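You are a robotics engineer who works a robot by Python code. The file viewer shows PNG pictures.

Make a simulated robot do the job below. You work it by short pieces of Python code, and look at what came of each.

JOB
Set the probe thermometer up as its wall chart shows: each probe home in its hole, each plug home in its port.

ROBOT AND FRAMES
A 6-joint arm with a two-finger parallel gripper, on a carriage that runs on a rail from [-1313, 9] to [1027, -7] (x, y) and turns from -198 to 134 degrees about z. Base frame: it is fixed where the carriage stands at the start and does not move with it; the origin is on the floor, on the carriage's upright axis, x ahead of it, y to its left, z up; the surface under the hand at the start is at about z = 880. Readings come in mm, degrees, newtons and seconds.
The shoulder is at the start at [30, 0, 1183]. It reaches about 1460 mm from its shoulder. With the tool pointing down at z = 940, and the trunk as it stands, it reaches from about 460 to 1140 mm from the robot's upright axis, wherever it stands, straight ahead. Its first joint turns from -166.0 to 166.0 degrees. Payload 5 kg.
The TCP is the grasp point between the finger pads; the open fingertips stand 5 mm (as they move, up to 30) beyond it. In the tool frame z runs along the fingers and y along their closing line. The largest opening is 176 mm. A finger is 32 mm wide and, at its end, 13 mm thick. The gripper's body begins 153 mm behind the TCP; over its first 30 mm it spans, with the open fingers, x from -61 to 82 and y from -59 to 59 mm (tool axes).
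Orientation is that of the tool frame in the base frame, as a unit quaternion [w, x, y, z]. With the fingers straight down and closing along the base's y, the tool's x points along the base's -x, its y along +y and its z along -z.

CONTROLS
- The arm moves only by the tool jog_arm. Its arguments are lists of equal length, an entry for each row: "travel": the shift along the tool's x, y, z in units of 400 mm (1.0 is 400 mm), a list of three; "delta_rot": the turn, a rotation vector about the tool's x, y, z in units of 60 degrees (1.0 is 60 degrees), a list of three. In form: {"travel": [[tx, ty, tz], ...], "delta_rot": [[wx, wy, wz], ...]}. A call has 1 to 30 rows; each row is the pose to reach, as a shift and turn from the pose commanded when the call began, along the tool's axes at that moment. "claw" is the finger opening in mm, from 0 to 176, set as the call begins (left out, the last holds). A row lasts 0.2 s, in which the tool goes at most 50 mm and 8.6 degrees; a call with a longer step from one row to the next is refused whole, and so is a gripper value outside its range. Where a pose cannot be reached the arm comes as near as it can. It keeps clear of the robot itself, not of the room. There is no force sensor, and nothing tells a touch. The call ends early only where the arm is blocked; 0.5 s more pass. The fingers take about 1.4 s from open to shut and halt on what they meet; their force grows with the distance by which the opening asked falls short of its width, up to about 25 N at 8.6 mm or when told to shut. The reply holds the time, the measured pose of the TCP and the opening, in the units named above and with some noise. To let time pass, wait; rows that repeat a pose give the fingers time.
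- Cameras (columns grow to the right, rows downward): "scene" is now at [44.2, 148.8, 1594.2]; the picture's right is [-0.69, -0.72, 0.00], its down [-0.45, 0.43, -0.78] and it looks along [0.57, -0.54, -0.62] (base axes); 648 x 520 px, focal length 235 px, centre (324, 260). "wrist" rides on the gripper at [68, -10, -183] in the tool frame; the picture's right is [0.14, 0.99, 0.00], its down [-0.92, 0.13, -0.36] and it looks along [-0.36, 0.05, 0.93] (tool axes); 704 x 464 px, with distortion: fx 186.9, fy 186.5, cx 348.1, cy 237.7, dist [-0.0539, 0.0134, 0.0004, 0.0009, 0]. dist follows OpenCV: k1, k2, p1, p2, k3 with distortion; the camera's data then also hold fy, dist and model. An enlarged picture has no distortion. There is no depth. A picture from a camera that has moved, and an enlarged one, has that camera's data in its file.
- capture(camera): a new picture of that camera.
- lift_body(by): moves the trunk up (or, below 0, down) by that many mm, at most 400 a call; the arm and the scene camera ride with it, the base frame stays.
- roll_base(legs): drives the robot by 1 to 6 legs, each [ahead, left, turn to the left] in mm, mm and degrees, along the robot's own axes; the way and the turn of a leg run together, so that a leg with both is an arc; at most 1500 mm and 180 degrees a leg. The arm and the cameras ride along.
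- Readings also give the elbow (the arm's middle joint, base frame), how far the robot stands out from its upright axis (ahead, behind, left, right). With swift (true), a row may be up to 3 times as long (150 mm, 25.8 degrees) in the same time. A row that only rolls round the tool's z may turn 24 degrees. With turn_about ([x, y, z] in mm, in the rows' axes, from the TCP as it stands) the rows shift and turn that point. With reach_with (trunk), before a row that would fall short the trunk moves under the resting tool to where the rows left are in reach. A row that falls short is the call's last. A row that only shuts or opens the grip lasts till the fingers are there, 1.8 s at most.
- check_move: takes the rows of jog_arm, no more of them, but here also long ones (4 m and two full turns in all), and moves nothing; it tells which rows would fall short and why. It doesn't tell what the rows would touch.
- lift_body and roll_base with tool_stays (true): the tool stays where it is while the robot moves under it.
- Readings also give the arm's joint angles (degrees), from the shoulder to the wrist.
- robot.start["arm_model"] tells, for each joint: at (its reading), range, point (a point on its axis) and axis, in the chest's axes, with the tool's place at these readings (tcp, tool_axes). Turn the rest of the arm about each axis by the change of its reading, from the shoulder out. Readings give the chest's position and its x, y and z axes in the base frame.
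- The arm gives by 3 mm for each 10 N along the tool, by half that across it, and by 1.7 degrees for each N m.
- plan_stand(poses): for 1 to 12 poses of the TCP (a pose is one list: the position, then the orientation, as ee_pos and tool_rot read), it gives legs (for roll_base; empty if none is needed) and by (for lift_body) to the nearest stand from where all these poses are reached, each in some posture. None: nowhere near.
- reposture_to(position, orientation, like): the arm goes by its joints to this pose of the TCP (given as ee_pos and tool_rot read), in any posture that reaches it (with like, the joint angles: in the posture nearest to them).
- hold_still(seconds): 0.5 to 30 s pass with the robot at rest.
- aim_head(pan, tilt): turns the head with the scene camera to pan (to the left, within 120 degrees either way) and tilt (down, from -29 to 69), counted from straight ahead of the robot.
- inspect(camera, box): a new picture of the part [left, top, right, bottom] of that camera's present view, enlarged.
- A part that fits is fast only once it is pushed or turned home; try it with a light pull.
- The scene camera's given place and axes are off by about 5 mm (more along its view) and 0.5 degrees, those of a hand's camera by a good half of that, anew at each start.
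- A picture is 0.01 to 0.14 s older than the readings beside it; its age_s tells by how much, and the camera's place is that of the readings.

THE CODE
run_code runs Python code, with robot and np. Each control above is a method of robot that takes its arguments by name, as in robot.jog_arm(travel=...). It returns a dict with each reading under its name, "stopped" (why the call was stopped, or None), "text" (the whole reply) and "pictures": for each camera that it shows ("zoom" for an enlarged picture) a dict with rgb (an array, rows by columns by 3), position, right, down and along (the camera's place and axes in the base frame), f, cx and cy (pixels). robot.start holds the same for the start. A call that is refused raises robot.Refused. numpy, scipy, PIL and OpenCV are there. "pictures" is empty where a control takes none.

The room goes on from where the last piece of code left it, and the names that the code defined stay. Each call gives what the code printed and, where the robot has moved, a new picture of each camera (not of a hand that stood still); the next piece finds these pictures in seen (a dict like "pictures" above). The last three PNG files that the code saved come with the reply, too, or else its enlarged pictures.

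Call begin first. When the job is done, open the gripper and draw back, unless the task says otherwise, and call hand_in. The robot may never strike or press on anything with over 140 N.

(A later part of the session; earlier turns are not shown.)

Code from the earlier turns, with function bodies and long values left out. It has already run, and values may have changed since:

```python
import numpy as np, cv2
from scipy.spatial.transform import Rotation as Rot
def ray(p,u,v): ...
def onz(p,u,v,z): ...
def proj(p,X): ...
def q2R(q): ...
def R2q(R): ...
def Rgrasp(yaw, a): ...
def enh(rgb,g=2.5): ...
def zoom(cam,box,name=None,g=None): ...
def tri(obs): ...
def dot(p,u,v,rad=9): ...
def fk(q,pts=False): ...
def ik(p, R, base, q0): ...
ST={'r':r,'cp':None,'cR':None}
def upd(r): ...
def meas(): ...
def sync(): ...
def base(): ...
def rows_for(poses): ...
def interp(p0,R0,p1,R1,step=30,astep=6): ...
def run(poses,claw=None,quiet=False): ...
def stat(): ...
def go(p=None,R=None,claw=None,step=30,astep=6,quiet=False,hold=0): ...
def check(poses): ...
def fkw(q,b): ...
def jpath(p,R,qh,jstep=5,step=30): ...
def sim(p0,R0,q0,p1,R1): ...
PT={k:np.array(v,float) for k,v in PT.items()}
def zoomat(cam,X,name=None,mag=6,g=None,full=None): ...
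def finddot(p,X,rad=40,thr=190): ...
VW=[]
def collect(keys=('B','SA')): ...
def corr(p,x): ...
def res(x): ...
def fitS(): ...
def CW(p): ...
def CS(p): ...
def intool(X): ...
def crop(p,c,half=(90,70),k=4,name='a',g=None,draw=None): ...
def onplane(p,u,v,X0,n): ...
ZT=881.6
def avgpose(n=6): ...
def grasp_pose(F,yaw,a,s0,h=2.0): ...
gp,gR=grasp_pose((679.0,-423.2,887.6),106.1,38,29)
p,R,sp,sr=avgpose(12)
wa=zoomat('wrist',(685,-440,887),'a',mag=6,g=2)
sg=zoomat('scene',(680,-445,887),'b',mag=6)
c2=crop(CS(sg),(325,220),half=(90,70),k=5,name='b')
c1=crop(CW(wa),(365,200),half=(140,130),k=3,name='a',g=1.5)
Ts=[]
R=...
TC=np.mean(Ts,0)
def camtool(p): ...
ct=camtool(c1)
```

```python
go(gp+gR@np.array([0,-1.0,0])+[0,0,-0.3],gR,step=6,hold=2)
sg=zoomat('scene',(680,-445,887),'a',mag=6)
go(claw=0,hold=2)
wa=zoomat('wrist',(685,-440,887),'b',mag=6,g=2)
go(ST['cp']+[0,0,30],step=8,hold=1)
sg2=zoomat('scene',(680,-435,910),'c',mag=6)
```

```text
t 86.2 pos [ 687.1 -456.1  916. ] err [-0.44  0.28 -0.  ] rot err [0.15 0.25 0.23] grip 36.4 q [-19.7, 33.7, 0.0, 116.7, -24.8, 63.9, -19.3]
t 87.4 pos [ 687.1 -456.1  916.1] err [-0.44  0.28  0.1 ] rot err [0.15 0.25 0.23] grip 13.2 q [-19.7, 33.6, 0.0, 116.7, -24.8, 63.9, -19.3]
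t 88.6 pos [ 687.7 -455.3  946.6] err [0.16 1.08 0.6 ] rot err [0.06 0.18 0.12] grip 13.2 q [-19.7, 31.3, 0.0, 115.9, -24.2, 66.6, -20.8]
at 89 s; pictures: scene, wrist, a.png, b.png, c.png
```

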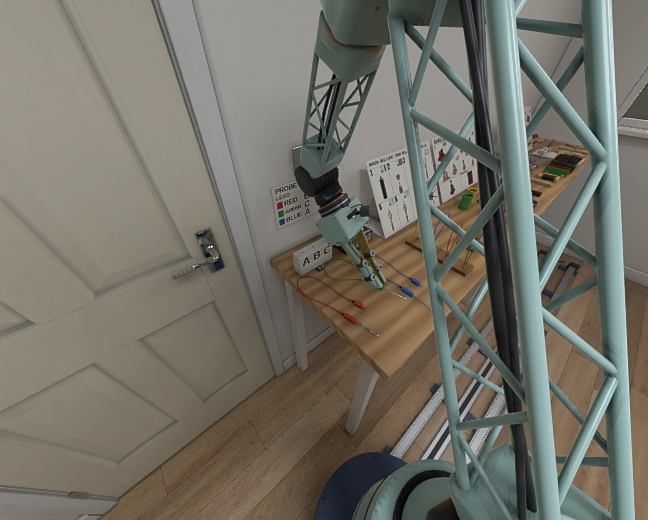

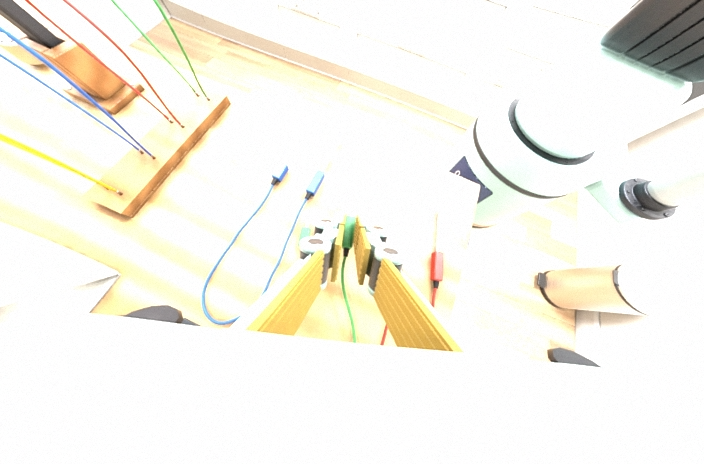

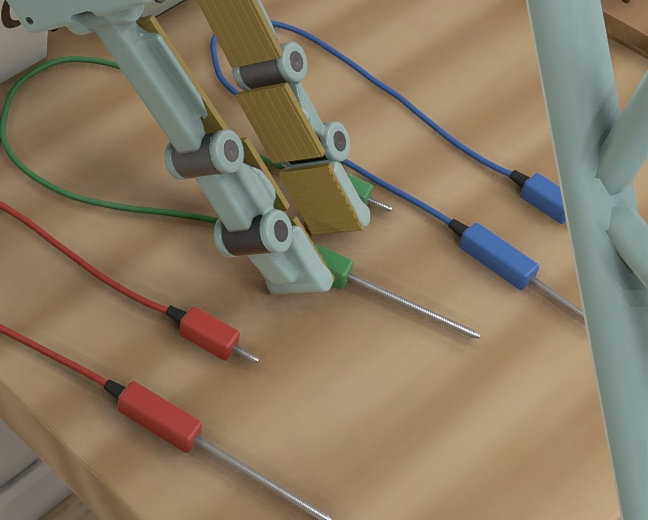

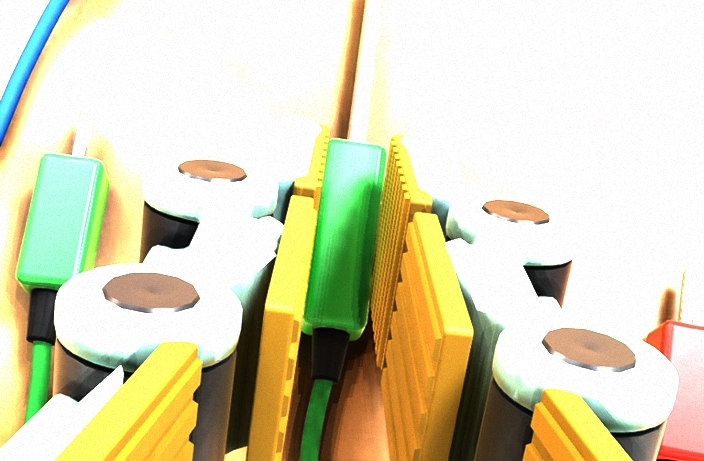

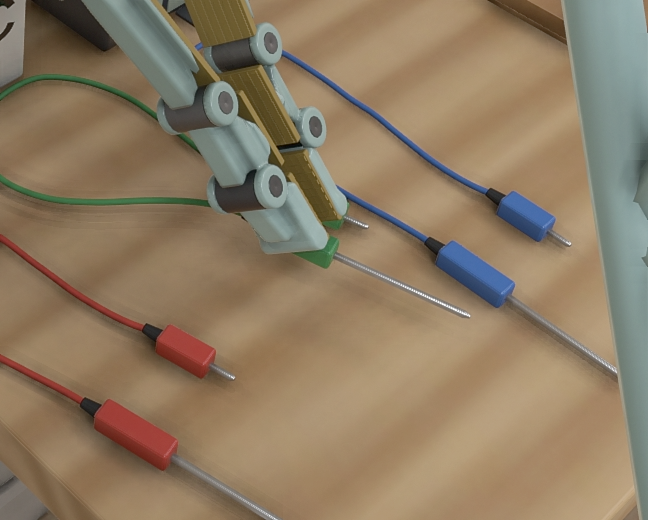

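```python
gtcp=gp+gR@np.array([0,-1.0,0])+[0,0,-0.3]
Ft=gR.T@(np.array([679.0,-423.2,887.6])-gtcp); Ft[1]=0.2; st=np.array([np.cos(np.radians(38)),0,np.sin(np.radians(38))]); print(Ft,Ft+70*st)
go((688,-470,1010),Rgrasp(105,5),step=12,astep=4,quiet=True)
zoomat('scene',(690,-540,950),'a',mag=2.5)
go((690,-545,1070),Rgrasp(103,-52),step=12,astep=3,hold=2)
zoomat('scene',(690,-580,1000),'b',mag=2.5)
tip=ST['cp']+ST['cR']@(Ft+70*st); print(tip)
wa=zoomat('wrist',tip+[0,0,45],'c',mag=3,g=2)
```

```text
[ 9.5   0.2  43.47] [64.66  0.2  86.56]
t 95.3 pos [ 687.6 -544.9 1069.4] err [-2.4  0.1 -0.6] rot err [0.23 0.26 0.26] grip 13.2 q [13.1, 12.5, 0.0, 140.0, 89.1, 46.2, -144.3]
[ 696.58 -572.63  965.75]
at 96 s; pictures: scene, wrist, a.png, b.png, c.png
```

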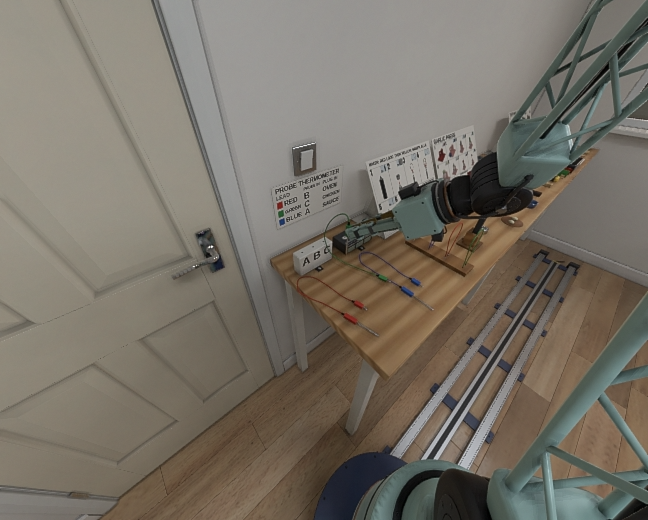

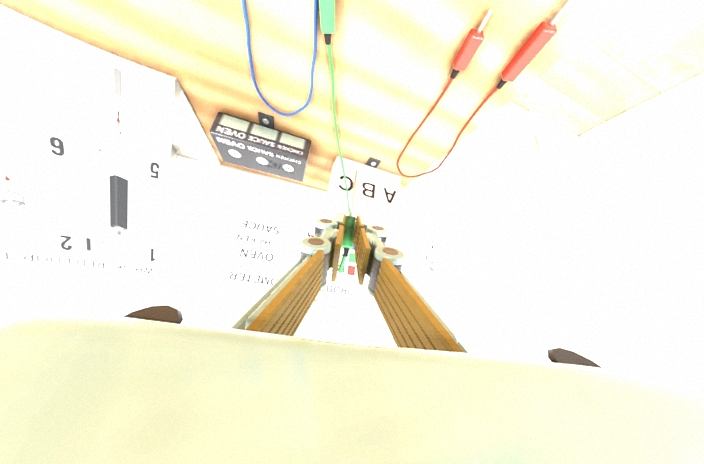

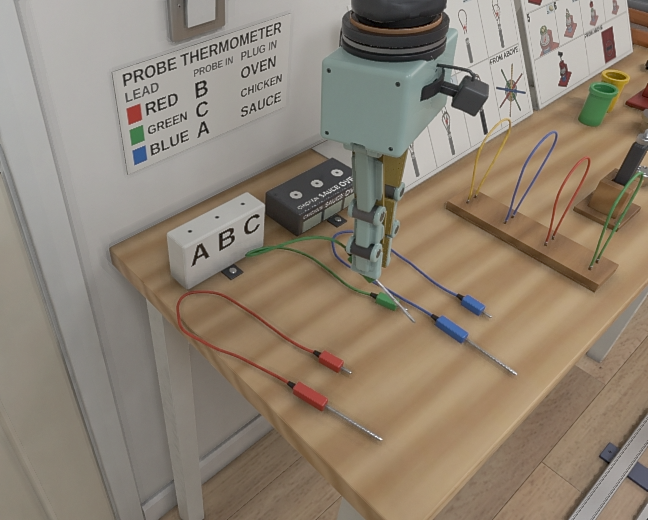

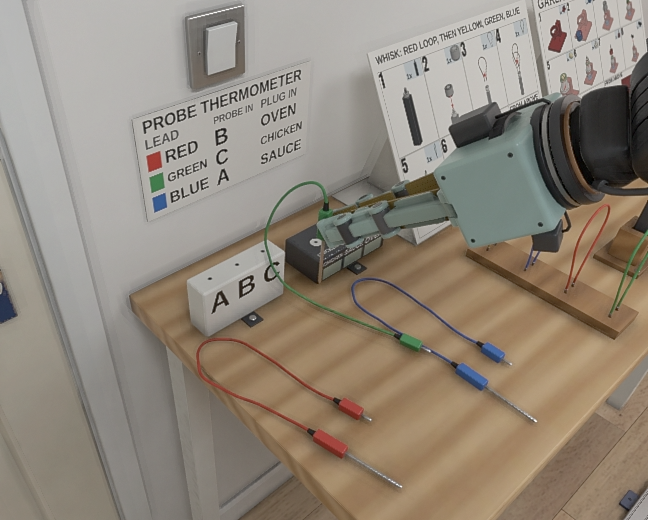

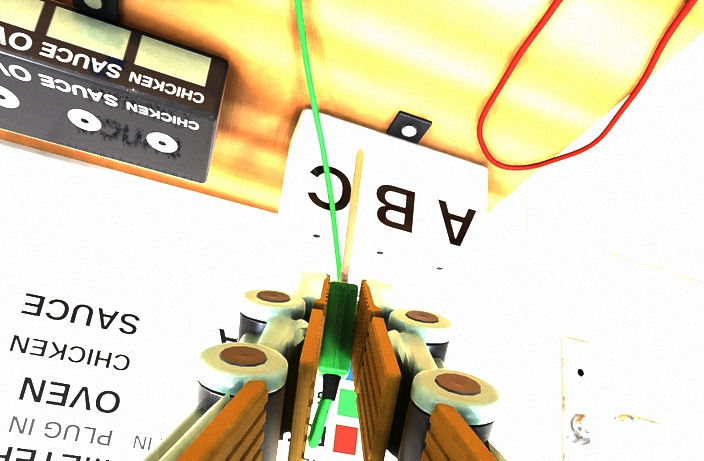

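```python
HOLD=dict(F=Ft.copy(),s=st.copy(),L=70.0)
def tip_t(): return HOLD['F']+HOLD['L']*HOLD['s']
def tipw(): return ST['cp']+ST['cR']@tip_t()
def gotip(X,R=None,**k):
    R=ST['cR'] if R is None else R
    return go(np.array(X,float)-R@tip_t(),R,**k)
gotip((700,-620,980),step=8,quiet=True)
zoomat('scene',(690,-600,990),'a',mag=3)
gotip(PT['C']+[0,0,15],step=8,hold=2)
zoomat('scene',(690,-620,990),'b',mag=3)
wa=zoomat('wrist',tipw()+[0,0,35],'c',mag=4,g=2)
```

```text
t 99.2 pos [ 694.6 -646.1 1079.2] err [-1.11 -0.53 -1.56] rot err [-0.21  0.22 -0.29] grip 13.2 q [3.3, 15.5, 0.0, 133.1, 94.5, 41.4, -139.2]
at 99 s; pictures: scene, wrist, a.png, b.png, c.png
```

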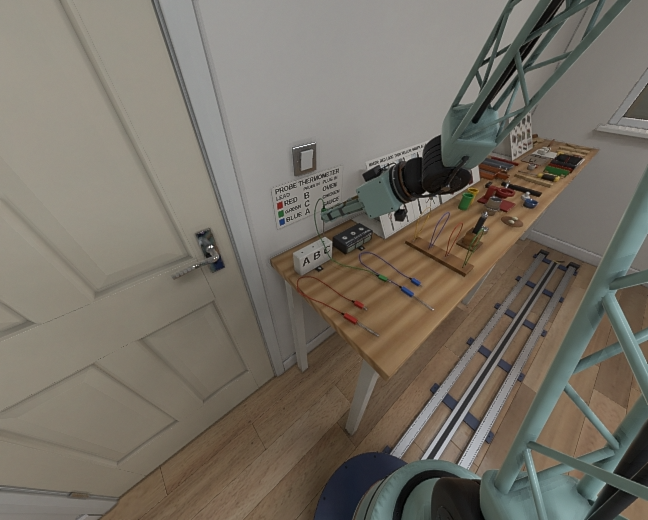

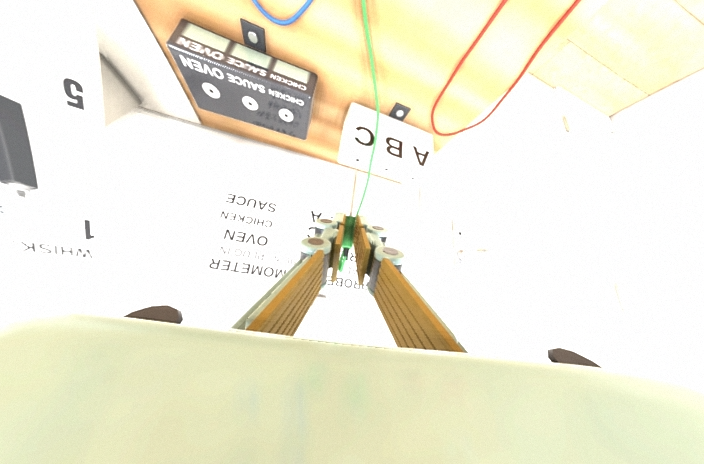

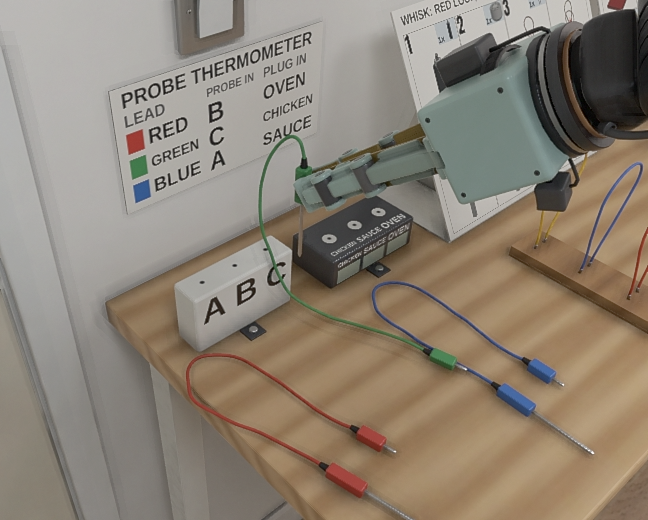

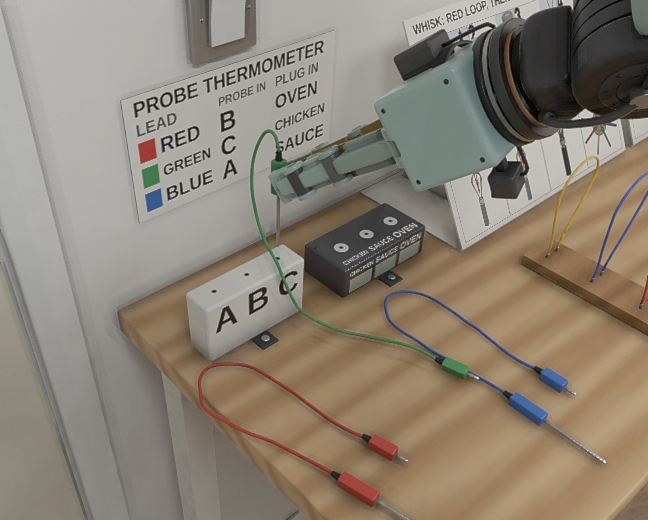

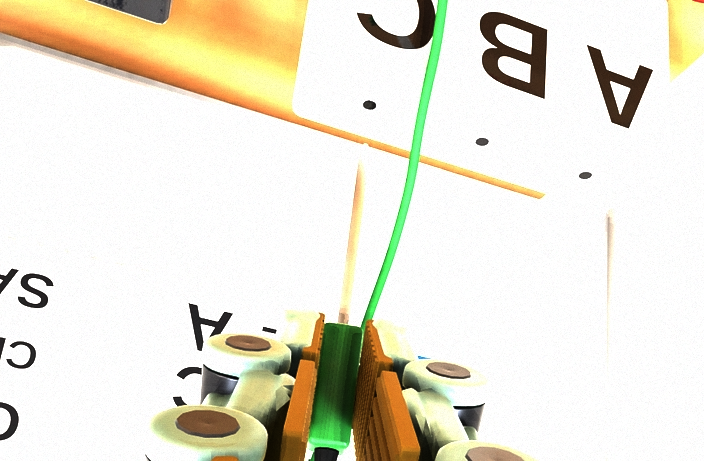

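```python
def anchor(p,X,uv):
    # shift principal point so that X projects on uv
    q=dict(p); d=np.array(uv)-proj(p,X); q['cx']+=d[0]; q['cy']+=d[1]; return q,d
def look(key,zc=30,hs=(70,85),hw=(110,170),marks=True,ks=4,kw=2):
    X=PT[key]+[0,0,zc]
    w=CW(zoomat('wrist',X,mag=6)); s=CS(zoomat('scene',X,mag=6))
    return w,s
w,s=look('C',38)
d=finddot(w,PT['C']); w,dd=anchor(w,PT['C'],d); print('wrist shift',dd)
d=dot(s,*proj(s,PT['C']),rad=5); print(d,proj(s,PT['C']))
def mark(q,im):
    tp=tipw(); Fw=ST['cp']+ST['cR']@HOLD['F']
    for X in (tp,Fw):
        u,v=proj(q,X); cv2.circle(im,(int(round(u)),int(round(v))),2,(255,0,255),-1)
cw=crop(w,proj(w,PT['C']+[0,0,42]),half=(80,190),k=2,name='a',draw=mark,g=3)
cs=crop(s,proj(s,PT['C']+[0,0,42]),half=(60,75),k=5,name='b',draw=mark)
for q in (cw,cs): print(proj(q,tipw()),proj(q,ST['cp']+ST['cR']@HOLD['F']),proj(q,PT['C']))
```

```text
wrist shift [-2.86 -1.29]
(np.float64(312.4284614811688), np.float64(308.2810645745922)) [313.85 307.23]
[186.93 181.51] [118.91 729.48] [200.11  75.27]
[301.63 577.48] [303.48  46.52] [301.26 683.17]
at 99 s; pictures: a.png, b.png
```

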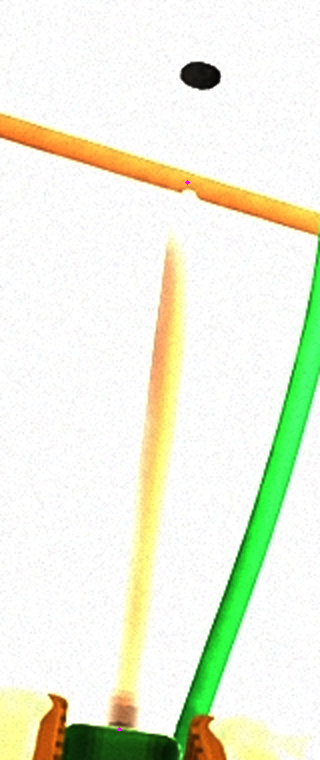

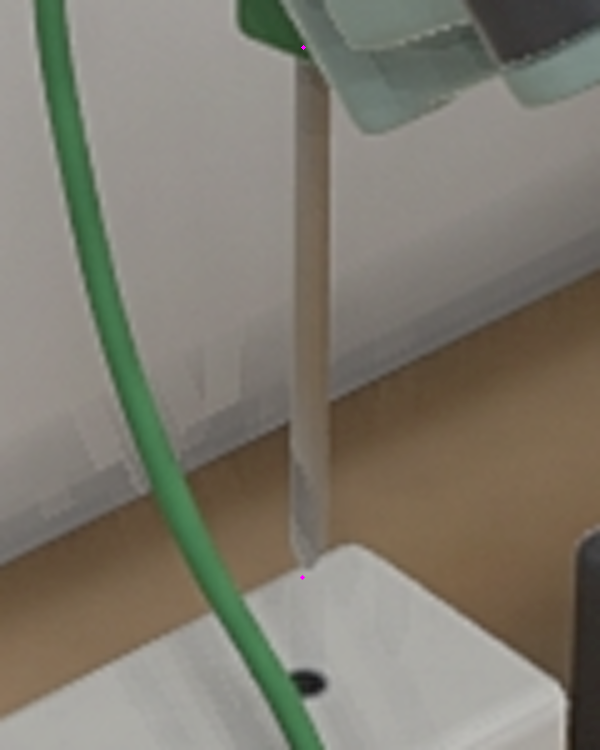

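```python
def anchor_scene(s,keys):
    ds=[]
    for k in keys:
        uv=proj(s,PT[k])
        if 10<uv[0]<638 and 10<uv[1]<510: ds.append(np.array(dot(s,*uv,rad=5))-uv)
    d=np.median(ds,0); print('scene shift',np.round(ds,2).tolist())
    q=dict(s); q['cx']+=d[0]; q['cy']+=d[1]; return q
def lineplane(p,a,b):
    n=np.cross(ray(p,*a)[1],ray(p,*b)[1]); return n/np.linalg.norm(n)
def measure(cw,cs,wt,wr,stp,sr,key,update=True):
    T,e=tri([(cw,*wt),(cs,*stp)])
    d=np.cross(lineplane(cw,wt,wr),lineplane(cs,stp,sr)); d/=np.linalg.norm(d); d*=-np.sign(d[2])
    print('tip-hole',T-PT[key],e,'vs model',T-tipw(),'lean deg (x,y of tip dir)',np.degrees(d[:2]))
    if update:
        HOLD['s']=ST['cR'].T@d; HOLD['F']=intool(T)-HOLD['L']*HOLD['s']
    return T,d
def upright(R=None):
    R=ST['cR'] if R is None else R
    d=R@HOLD['s']; ax=np.cross(d,[0,0,-1.]); 
    return Rot.from_rotvec(ax/max(np.linalg.norm(ax),1e-9)*np.arcsin(np.linalg.norm(ax))).as_matrix()@R
s=anchor_scene(s,['A','B','CH','SA'])
cs=crop(s,proj(CS(s) if False else s,PT['C']+[0,0,42]),half=(60,75),k=5,name='b',draw=mark)
print(proj(cs,PT['C']))
```

```text
scene shift [[0.08, 0.13], [0.2, 0.09], [0.15, 0.08], [0.21, 0.11]]
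[302.12 683.66]
at 99 s; pictures: b.png
```

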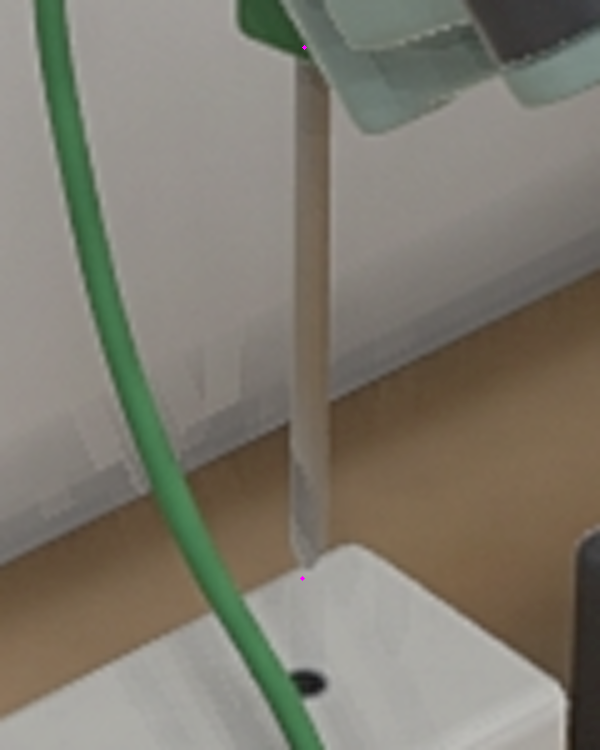

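```python
measure(cw,cs,(188.5,188),(123,710),(308,571),(313,100),'C')
gotip(PT['C']+[0,0,3],upright(),step=5,hold=2)
def view(key,zc=42,wh=(80,190),sh=(60,75),kw=2,ks=5,others=None,zl=None):
    w,s=look(key,zc-4 if zl is None else zl)
    d=finddot(w,PT[key],rad=15)
    if d: w,dd=anchor(w,PT[key],d); print('wrist shift',dd)
    else: print('no wrist anchor')
    s=anchor_scene(s,others)
    cw=crop(w,proj(w,PT[key]+[0,0,zc]),half=wh,k=kw,name='a',draw=mark,g=3)
    cs=crop(s,proj(s,PT[key]+[0,0,zc]),half=sh,k=ks,name='b',draw=mark)
    for q in (cw,cs): print('tip',proj(q,tipw()),'root',proj(q,ST['cp']+ST['cR']@HOLD['F']),'hole',proj(q,PT[key]))
    return cw,cs
cw,cs=view('C',12,wh=(70,90),sh=(40,40),kw=4,ks=8,others=['A','B','CH','SA'])
```

```text
tip-hole [ 0.02  0.96 16.54] [0.01, 0.01] vs model [0.02 0.96 1.54] lean deg (x,y of tip dir) [ 0.16 -0.27]
t 100.3 pos [ 696.2 -647.1 1067.5] err [ 0.23 -0.08  0.14] rot err [-0.22  0.38 -0.25] grip 13.2 q [3.0, 16.4, 0.0, 133.6, 96.1, 41.0, -141.4]
wrist shift [1.08 0.79]
scene shift [[-0.1, 0.07], [0.11, 0.0], [-0.02, 0.04], [0.09, 0.06]]
tip [298.12 234.51] root [ 159.16 1322.81] hole [303.57 191.84]
tip [323.19 430.77] root [ 326.16 -401.23] hole [323.07 464.25]
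at 100 s; pictures: scene, wrist, a.png, b.png
```

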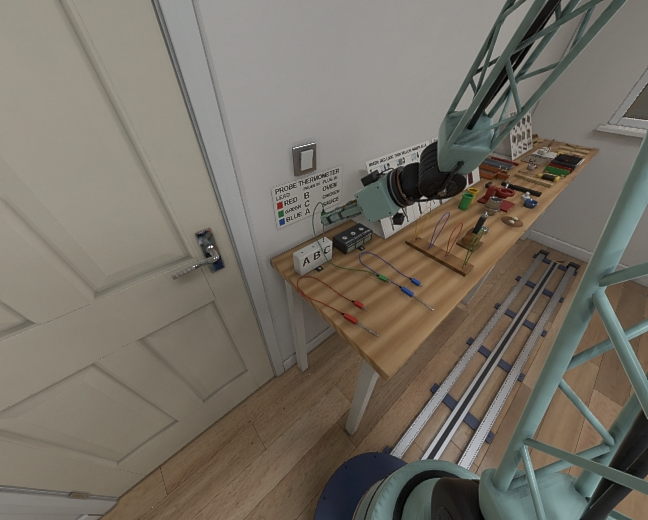

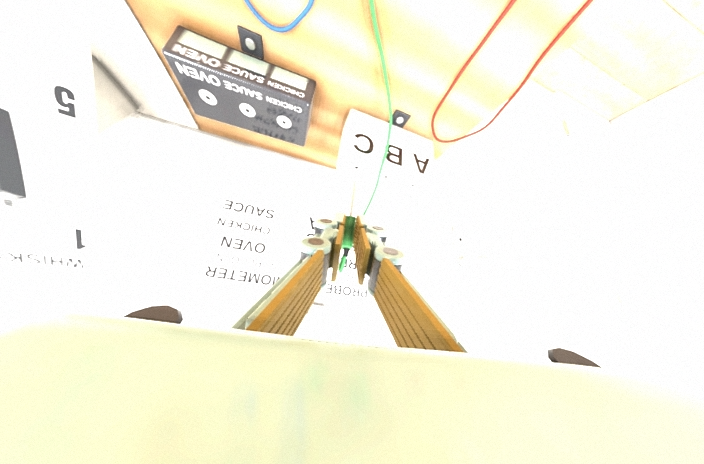

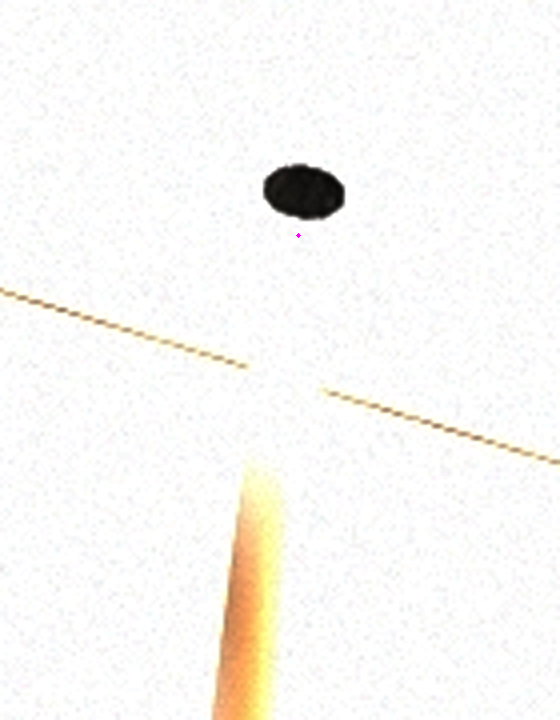

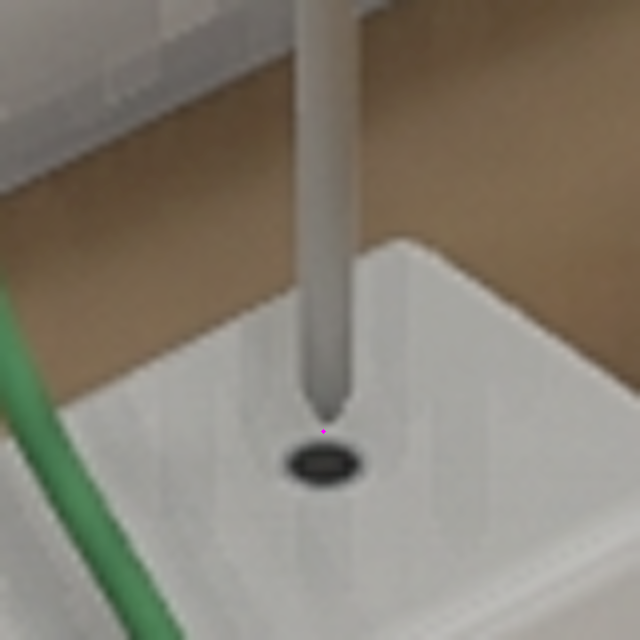

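```python
def nudge(d):
    # the real tip is d (world) away from the model's
    HOLD['F']=HOLD['F']+ST['cR'].T@np.array(d,float)
nudge((0.2,0.55,0.3))
gotip(PT['C']+[0,0,2],step=3,quiet=True)
gotip(PT['C']+[0,0,-8],step=2,hold=1)
cw,cs=view('C',30,wh=(70,170),sh=(50,65),kw=2,ks=5,others=['A','B','CH','SA'])
```

```text
t 102.2 pos [ 696.1 -647.6 1056. ] err [ 0.33 -0.03 -0.06] rot err [ 0.05  0.22 -0.07] grip 13.2 q [3.0, 17.5, 0.0, 133.8, 97.2, 41.2, -143.1]
no wrist anchor
scene shift [[0.03, 0.1], [0.15, 0.04], [0.12, 0.05], [0.19, 0.09]]
tip [178.82  54.97] root [108.88 606.26] hole [171.42 113.31]
tip [251.72 599.29] root [253.51  89.05] hole [251.91 544.  ]
at 102 s; pictures: scene, wrist, a.png, b.png
```

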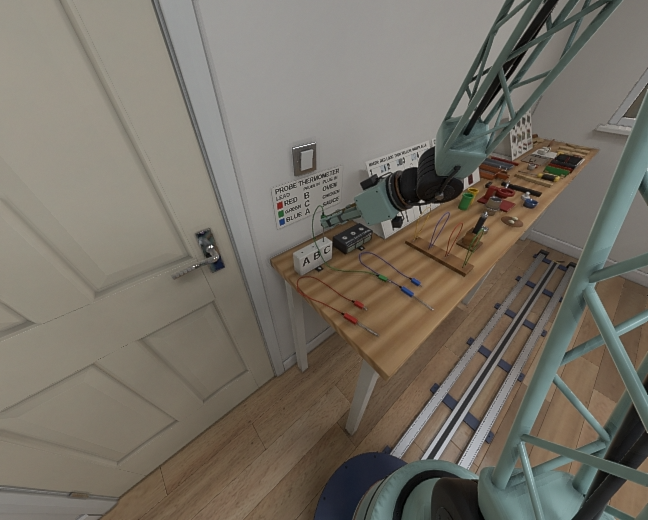

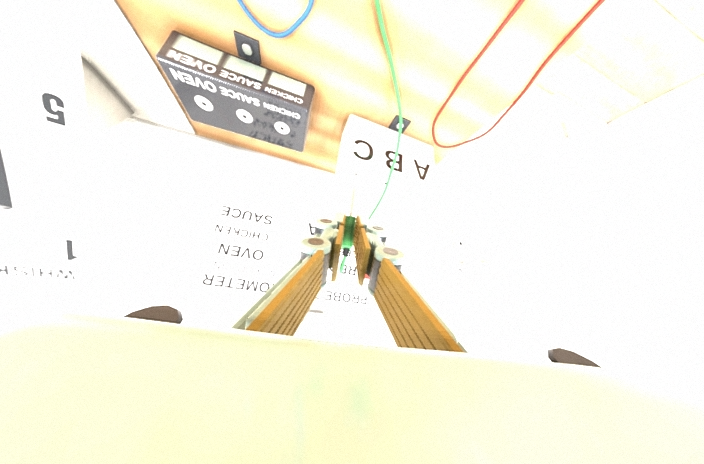

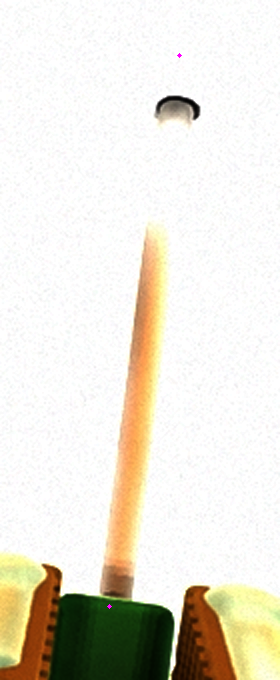

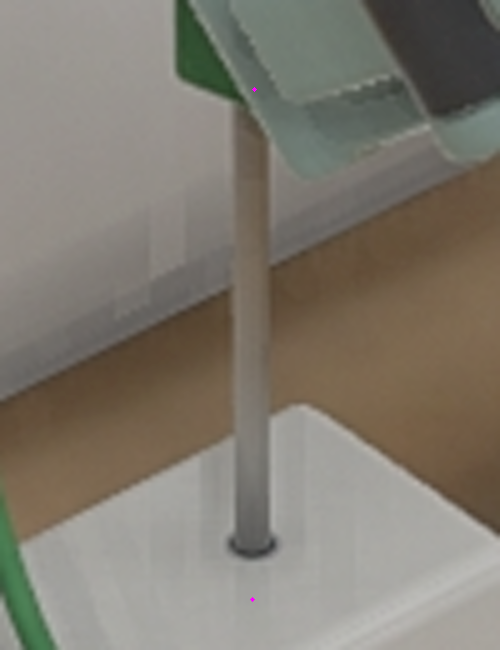

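```python
def push(key,depths,lim=2.5,off=(0,0,0)):
    for d in depths:
        gotip(PT[key]+np.array(off)+[0,0,-d],step=3,quiet=True)
        p,R=meas(); e=p+R@tip_t()-tipw()
        print('depth',d,'tcp err',p-ST['cp'],'tip err',e,'rot',np.degrees(Rot.from_matrix(R@ST['cR'].T).as_rotvec()),ST['r']['gripper_width'])
        if ST['r']['stopped'] or (p-ST['cp'])[2]>lim: break
push('C',[15,22,29,36,42,48,54,60,64])
w,s=look('C',20)
crop(w,proj(w,PT['C']+[0,0,15]),half=(110,110),k=3,name='a',draw=mark,g=2);crop(s,proj(s,PT['C']+[0,0,20]),half=(70,65),k=5,name='b',draw=mark);
```

```text
depth 15 tcp err [ 0.83 -0.43 -0.66] tip err [ 0.18 -0.71 -0.63] rot [-0.14  0.31 -0.21] 13.2
depth 22 tcp err [-0.07  0.27  0.64] tip err [-0.29 -0.14  0.73] rot [-0.23  0.12 -0.03] 13.2
depth 29 tcp err [-0.67  1.27 -0.46] tip err [-0.58  0.63 -0.3 ] rot [-0.35 -0.04  0.03] 13.2
depth 36 tcp err [0.33 1.07 2.24] tip err [0.4  0.69 2.34] rot [-0.21 -0.03  0.04] 13.2
depth 42 tcp err [-0.97  1.07  3.14] tip err [-0.68  0.26  3.36] rot [-0.45 -0.16  0.  ] 13.2
at 107 s; pictures: scene, wrist, a.png, b.png
```

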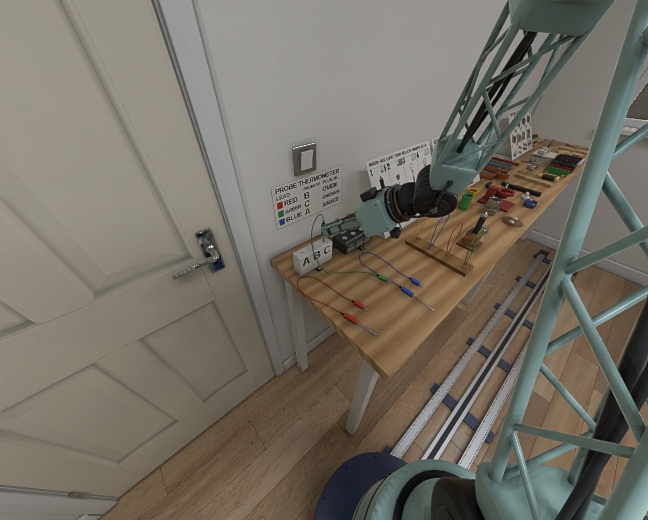

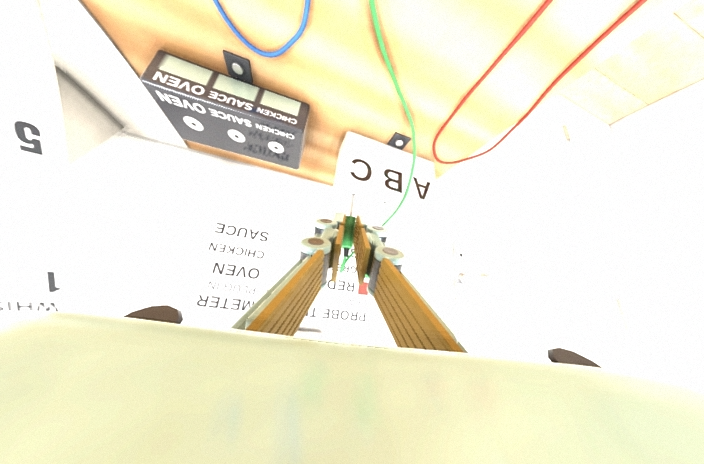

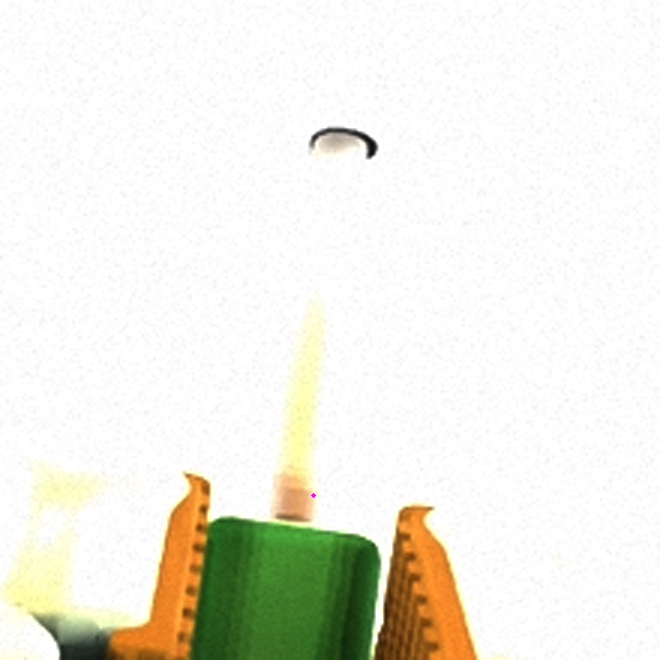

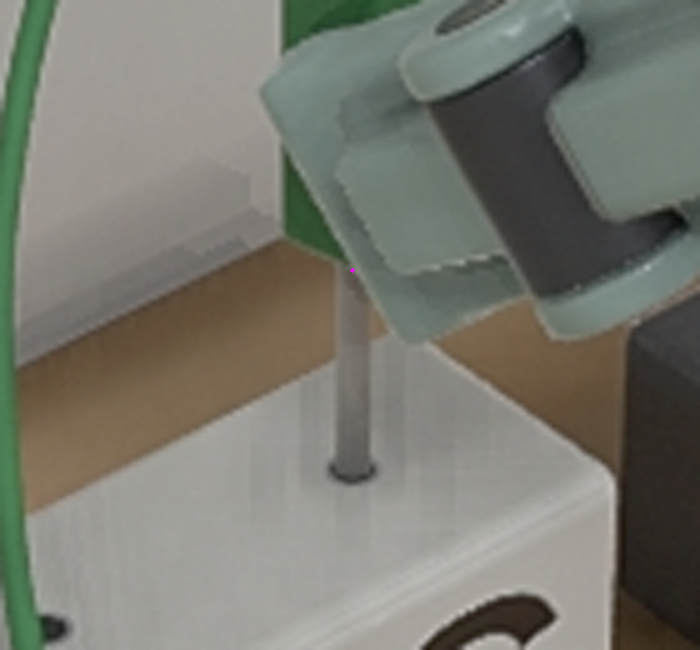

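```python
push('C',[45,48,51,54],lim=6.0)
w,s=look('C',20)
crop(w,proj(w,PT['C']+[0,0,15]),half=(110,110),k=3,name='a',draw=mark,g=2);crop(s,proj(s,PT['C']+[0,0,20]),half=(70,65),k=5,name='b',draw=mark);
```

```text
depth 45 tcp err [0.23 0.07 2.14] tip err [ 0.39 -0.89  2.39] rot [-0.53 -0.1  -0.04] 13.2
depth 48 tcp err [-1.47  1.77  2.84] tip err [-1.18  0.96  3.06] rot [-0.45 -0.16  0.  ] 13.2
depth 51 tcp err [-0.87  0.87  2.54] tip err [-0.71 -0.09  2.79] rot [-0.53 -0.1  -0.04] 13.2
depth 54 tcp err [-0.67  0.17  2.64] tip err [-0.76 -0.42  2.78] rot [-0.33  0.07  0.08] 13.2
at 109 s; pictures: scene, wrist, a.png, b.png
```

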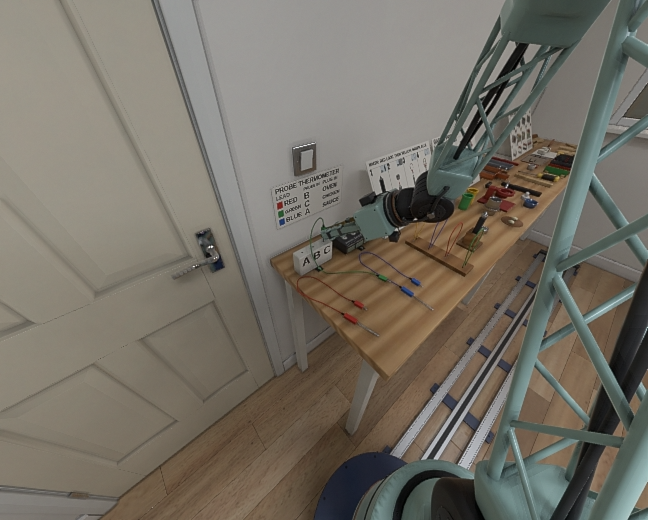

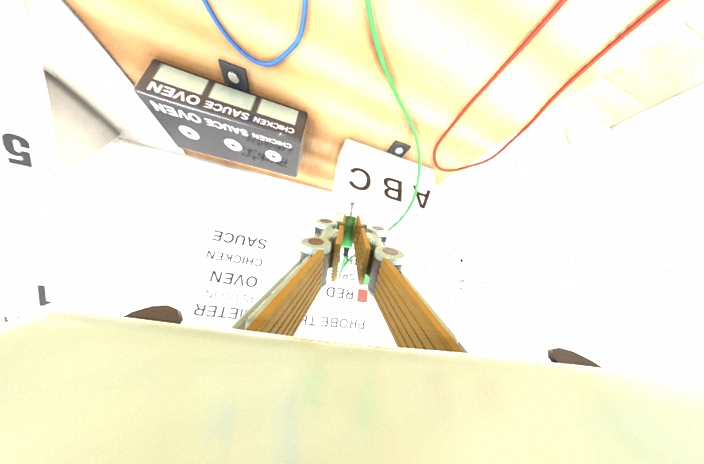

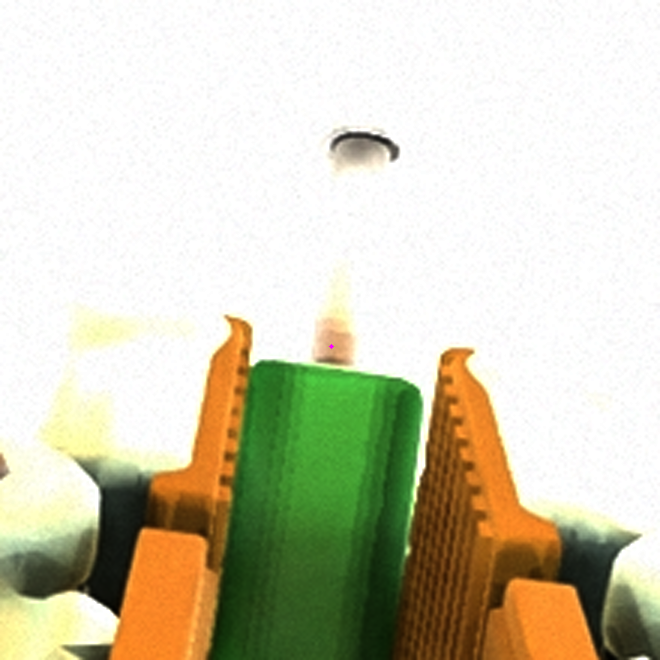

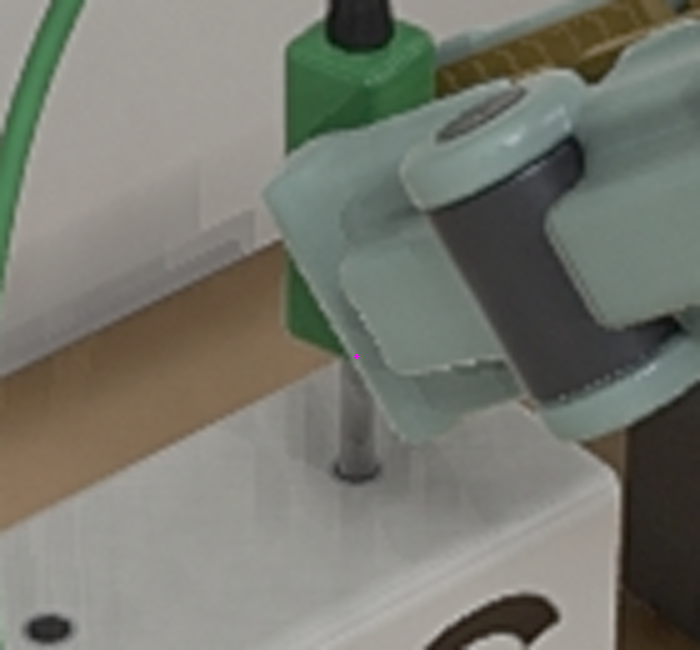

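```python
push('C',[58,62,66,69,72,74,76],lim=5.0)
w,s=look('C',20)
crop(w,proj(w,PT['C']+[0,0,10]),half=(110,110),k=3,name='a',draw=mark,g=2);crop(s,proj(s,PT['C']+[0,0,20]),half=(70,65),k=5,name='b',draw=mark);
```

```text
depth 58 tcp err [-0.07  1.17  1.54] tip err [0.01 0.15 1.8 ] rot [-0.58  0.    0.19] 13.2
depth 62 tcp err [-1.17  0.47  2.24] tip err [-1.24 -0.05  2.36] rot [-0.29  0.04  0.  ] 13.2
depth 66 tcp err [-0.37  0.27  3.14] tip err [-0.23 -0.75  3.41] rot [-0.57 -0.07  0.04] 13.2
depth 69 tcp err [0.13 2.37 2.14] tip err [0.07 1.52 2.35] rot [-0.47  0.05  0.08] 13.2
depth 72 tcp err [-0.17  1.57  1.14] tip err [-0.01  1.09  1.27] rot [-0.28 -0.04  0.22] 13.2
depth 74 tcp err [-0.57  1.87  1.84] tip err [-0.72  0.81  2.1 ] rot [-0.59  0.08 -0.03] 13.2
depth 76 tcp err [-0.67  1.87  3.84] tip err [-0.59  0.85  4.1 ] rot [-0.58  0.    0.19] 13.2
at 113 s; pictures: scene, wrist, a.png, b.png
```

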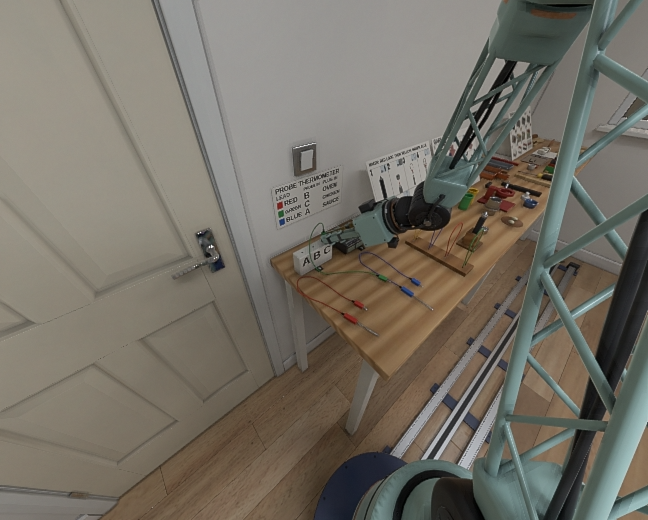

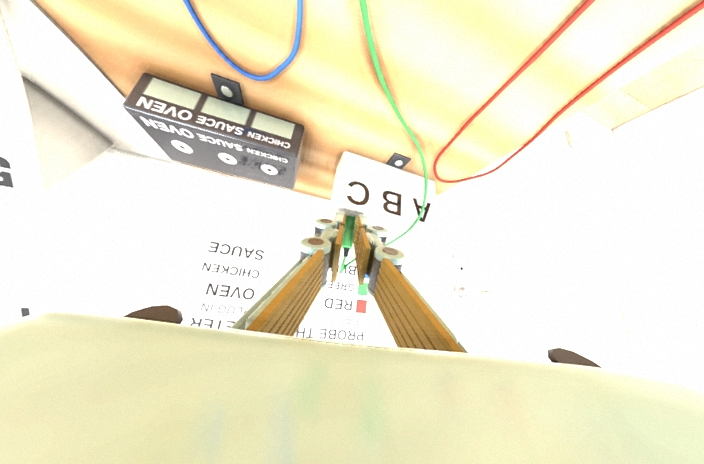

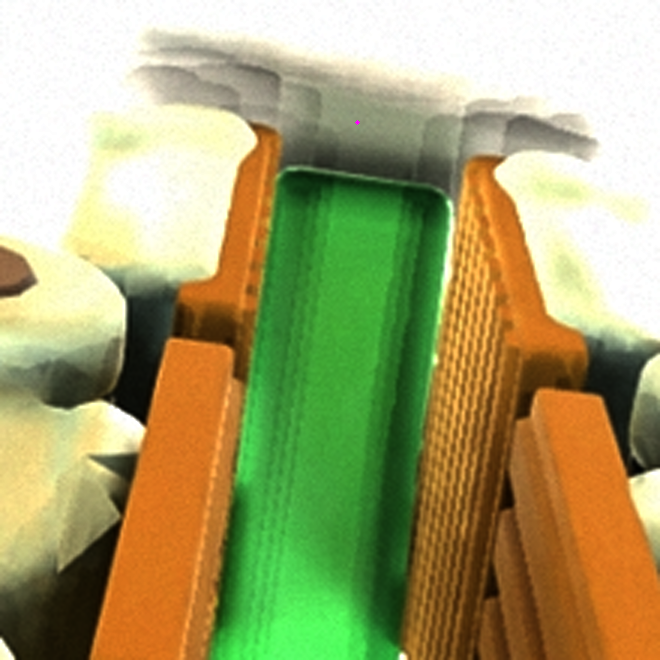

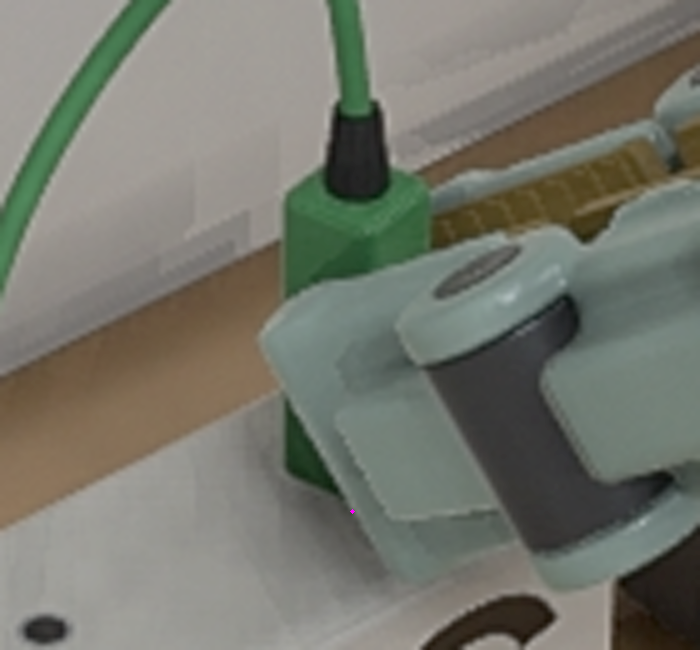

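```python
def tailz(key,L=50,name='b',others=None,s=None):
    # picture of the part's boot with ticks for gaps of 0, 2 and 4 mm
    if s is None: s=CS(zoomat('scene',PT[key]+[0,0,20],mag=6))
    if others: s=anchor_scene(s,others)
    def dr(q,im):
        for g in (0,2,4):
            u,v=proj(q,PT[key]+[0,0,L+g]); cv2.line(im,(int(u)+30,int(round(v))),(int(u)+(70 if g==0 else 50),int(round(v))),(255,0,255),1)
    return crop(s,proj(s,PT[key]+[0,0,L/2]),half=(50,55),k=6,name=name,draw=dr)
tailz('C',name='a',others=['A','SA','OV'])
push('C',[78],lim=5.0)
tailz('C',name='b',others=['A','SA','OV'])
push('C',[71],lim=5.0)
tailz('C',name='c',others=['A','SA','OV']);
```

```text
scene shift [[-0.0, 0.15], [1.43, -5.33], [2.41, 1.72]]
depth 78 tcp err [-0.57  2.27  5.64] tip err [-0.65  0.57  6.07] rot [-0.95  0.03 -0.03] 13.2
scene shift [[-0.04, 0.24], [0.17, -7.19], [2.1, 1.61]]
depth 71 tcp err [-0.67  1.67 -0.96] tip err [-0.74  1.15 -0.84] rot [-0.29  0.04  0.  ] 13.2
scene shift [[0.08, 0.2], [4.54, 3.75], [2.44, 1.98]]
at 114 s; pictures: scene, wrist, a.png, b.png, c.png
```

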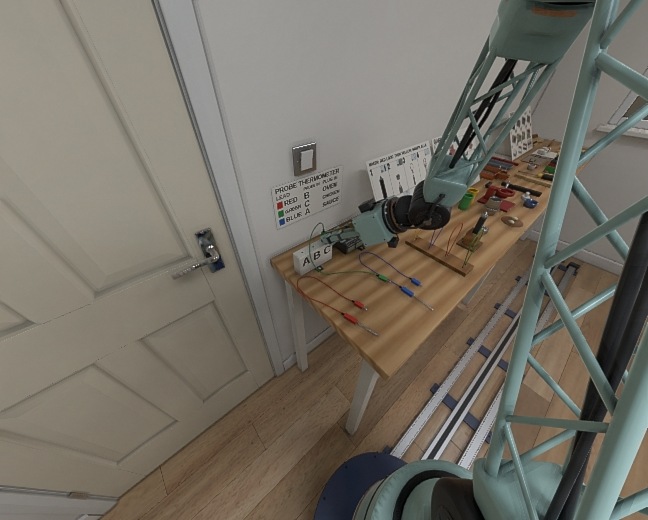

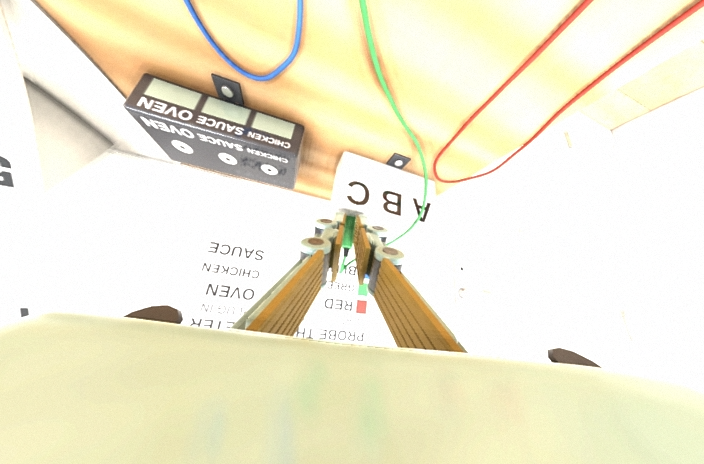

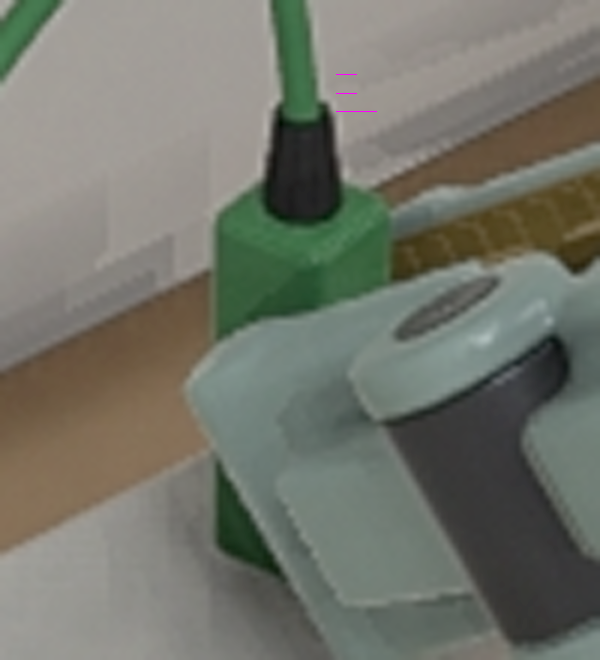

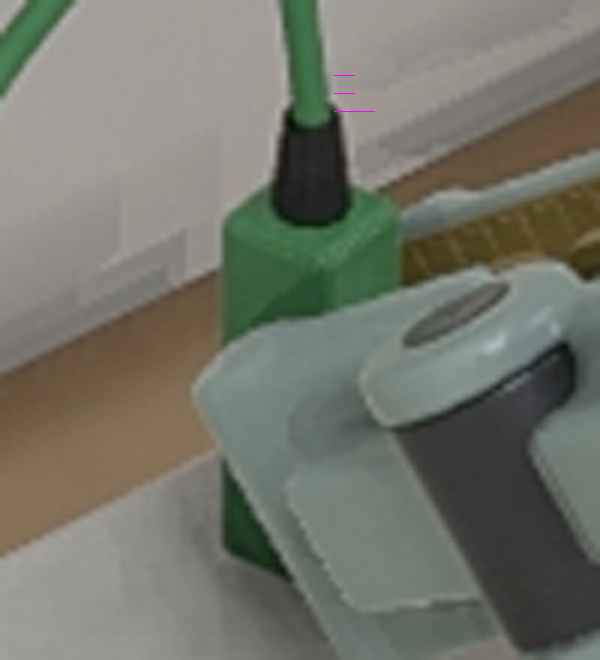

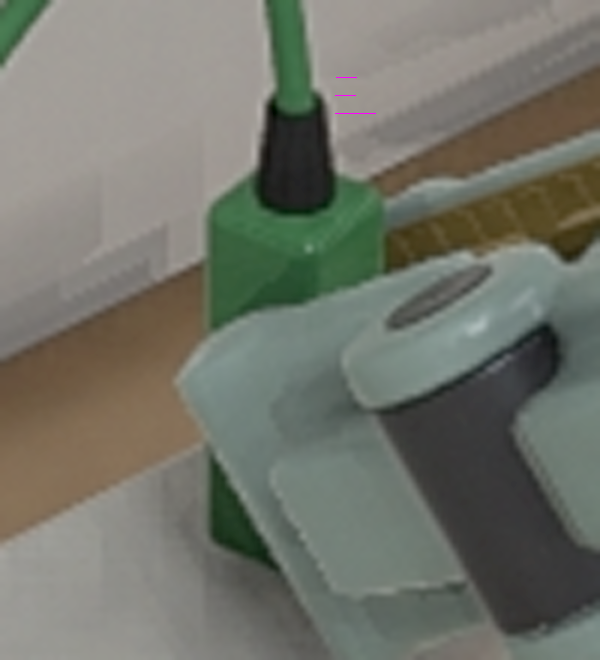

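```python
push('C',[73],lim=5.0)
go(claw=28,hold=3)
go(ST['cp']-ST['cR'][:,2]*50,step=8,quiet=True)
go(ST['cp']+[-20,40,70],step=15,hold=1)
tailz('C',name='a',others=['A','B'])
zoomat('scene',(680,-550,930),'b',mag=3)
sg=zoomat('scene',(630,-450,887),'c',mag=6)
```

```text
depth 73 tcp err [-0.67  1.67  1.04] tip err [-0.96  1.26  1.12] rot [-0.23  0.19  0.12] 13.2
t 115.9 pos [ 693.4 -646.9  989.7] err [-2.37  0.67 -1.36] rot err [0.07 0.4  0.13] grip 27.9 q [3.2, 23.7, 0.0, 136.5, 106.5, 43.1, -156.1]
t 119.4 pos [ 667.1 -568.1 1091.8] err [ 0.1   1.22 -0.25] rot err [0.03 0.44 0.01] grip 27.9 q [12.1, 12.4, 0.0, 135.3, 85.3, 45.7, -137.8]
scene shift [[0.16, -0.05], [0.22, -0.11]]
at 119 s; pictures: scene, wrist, a.png, b.png, c.png
```

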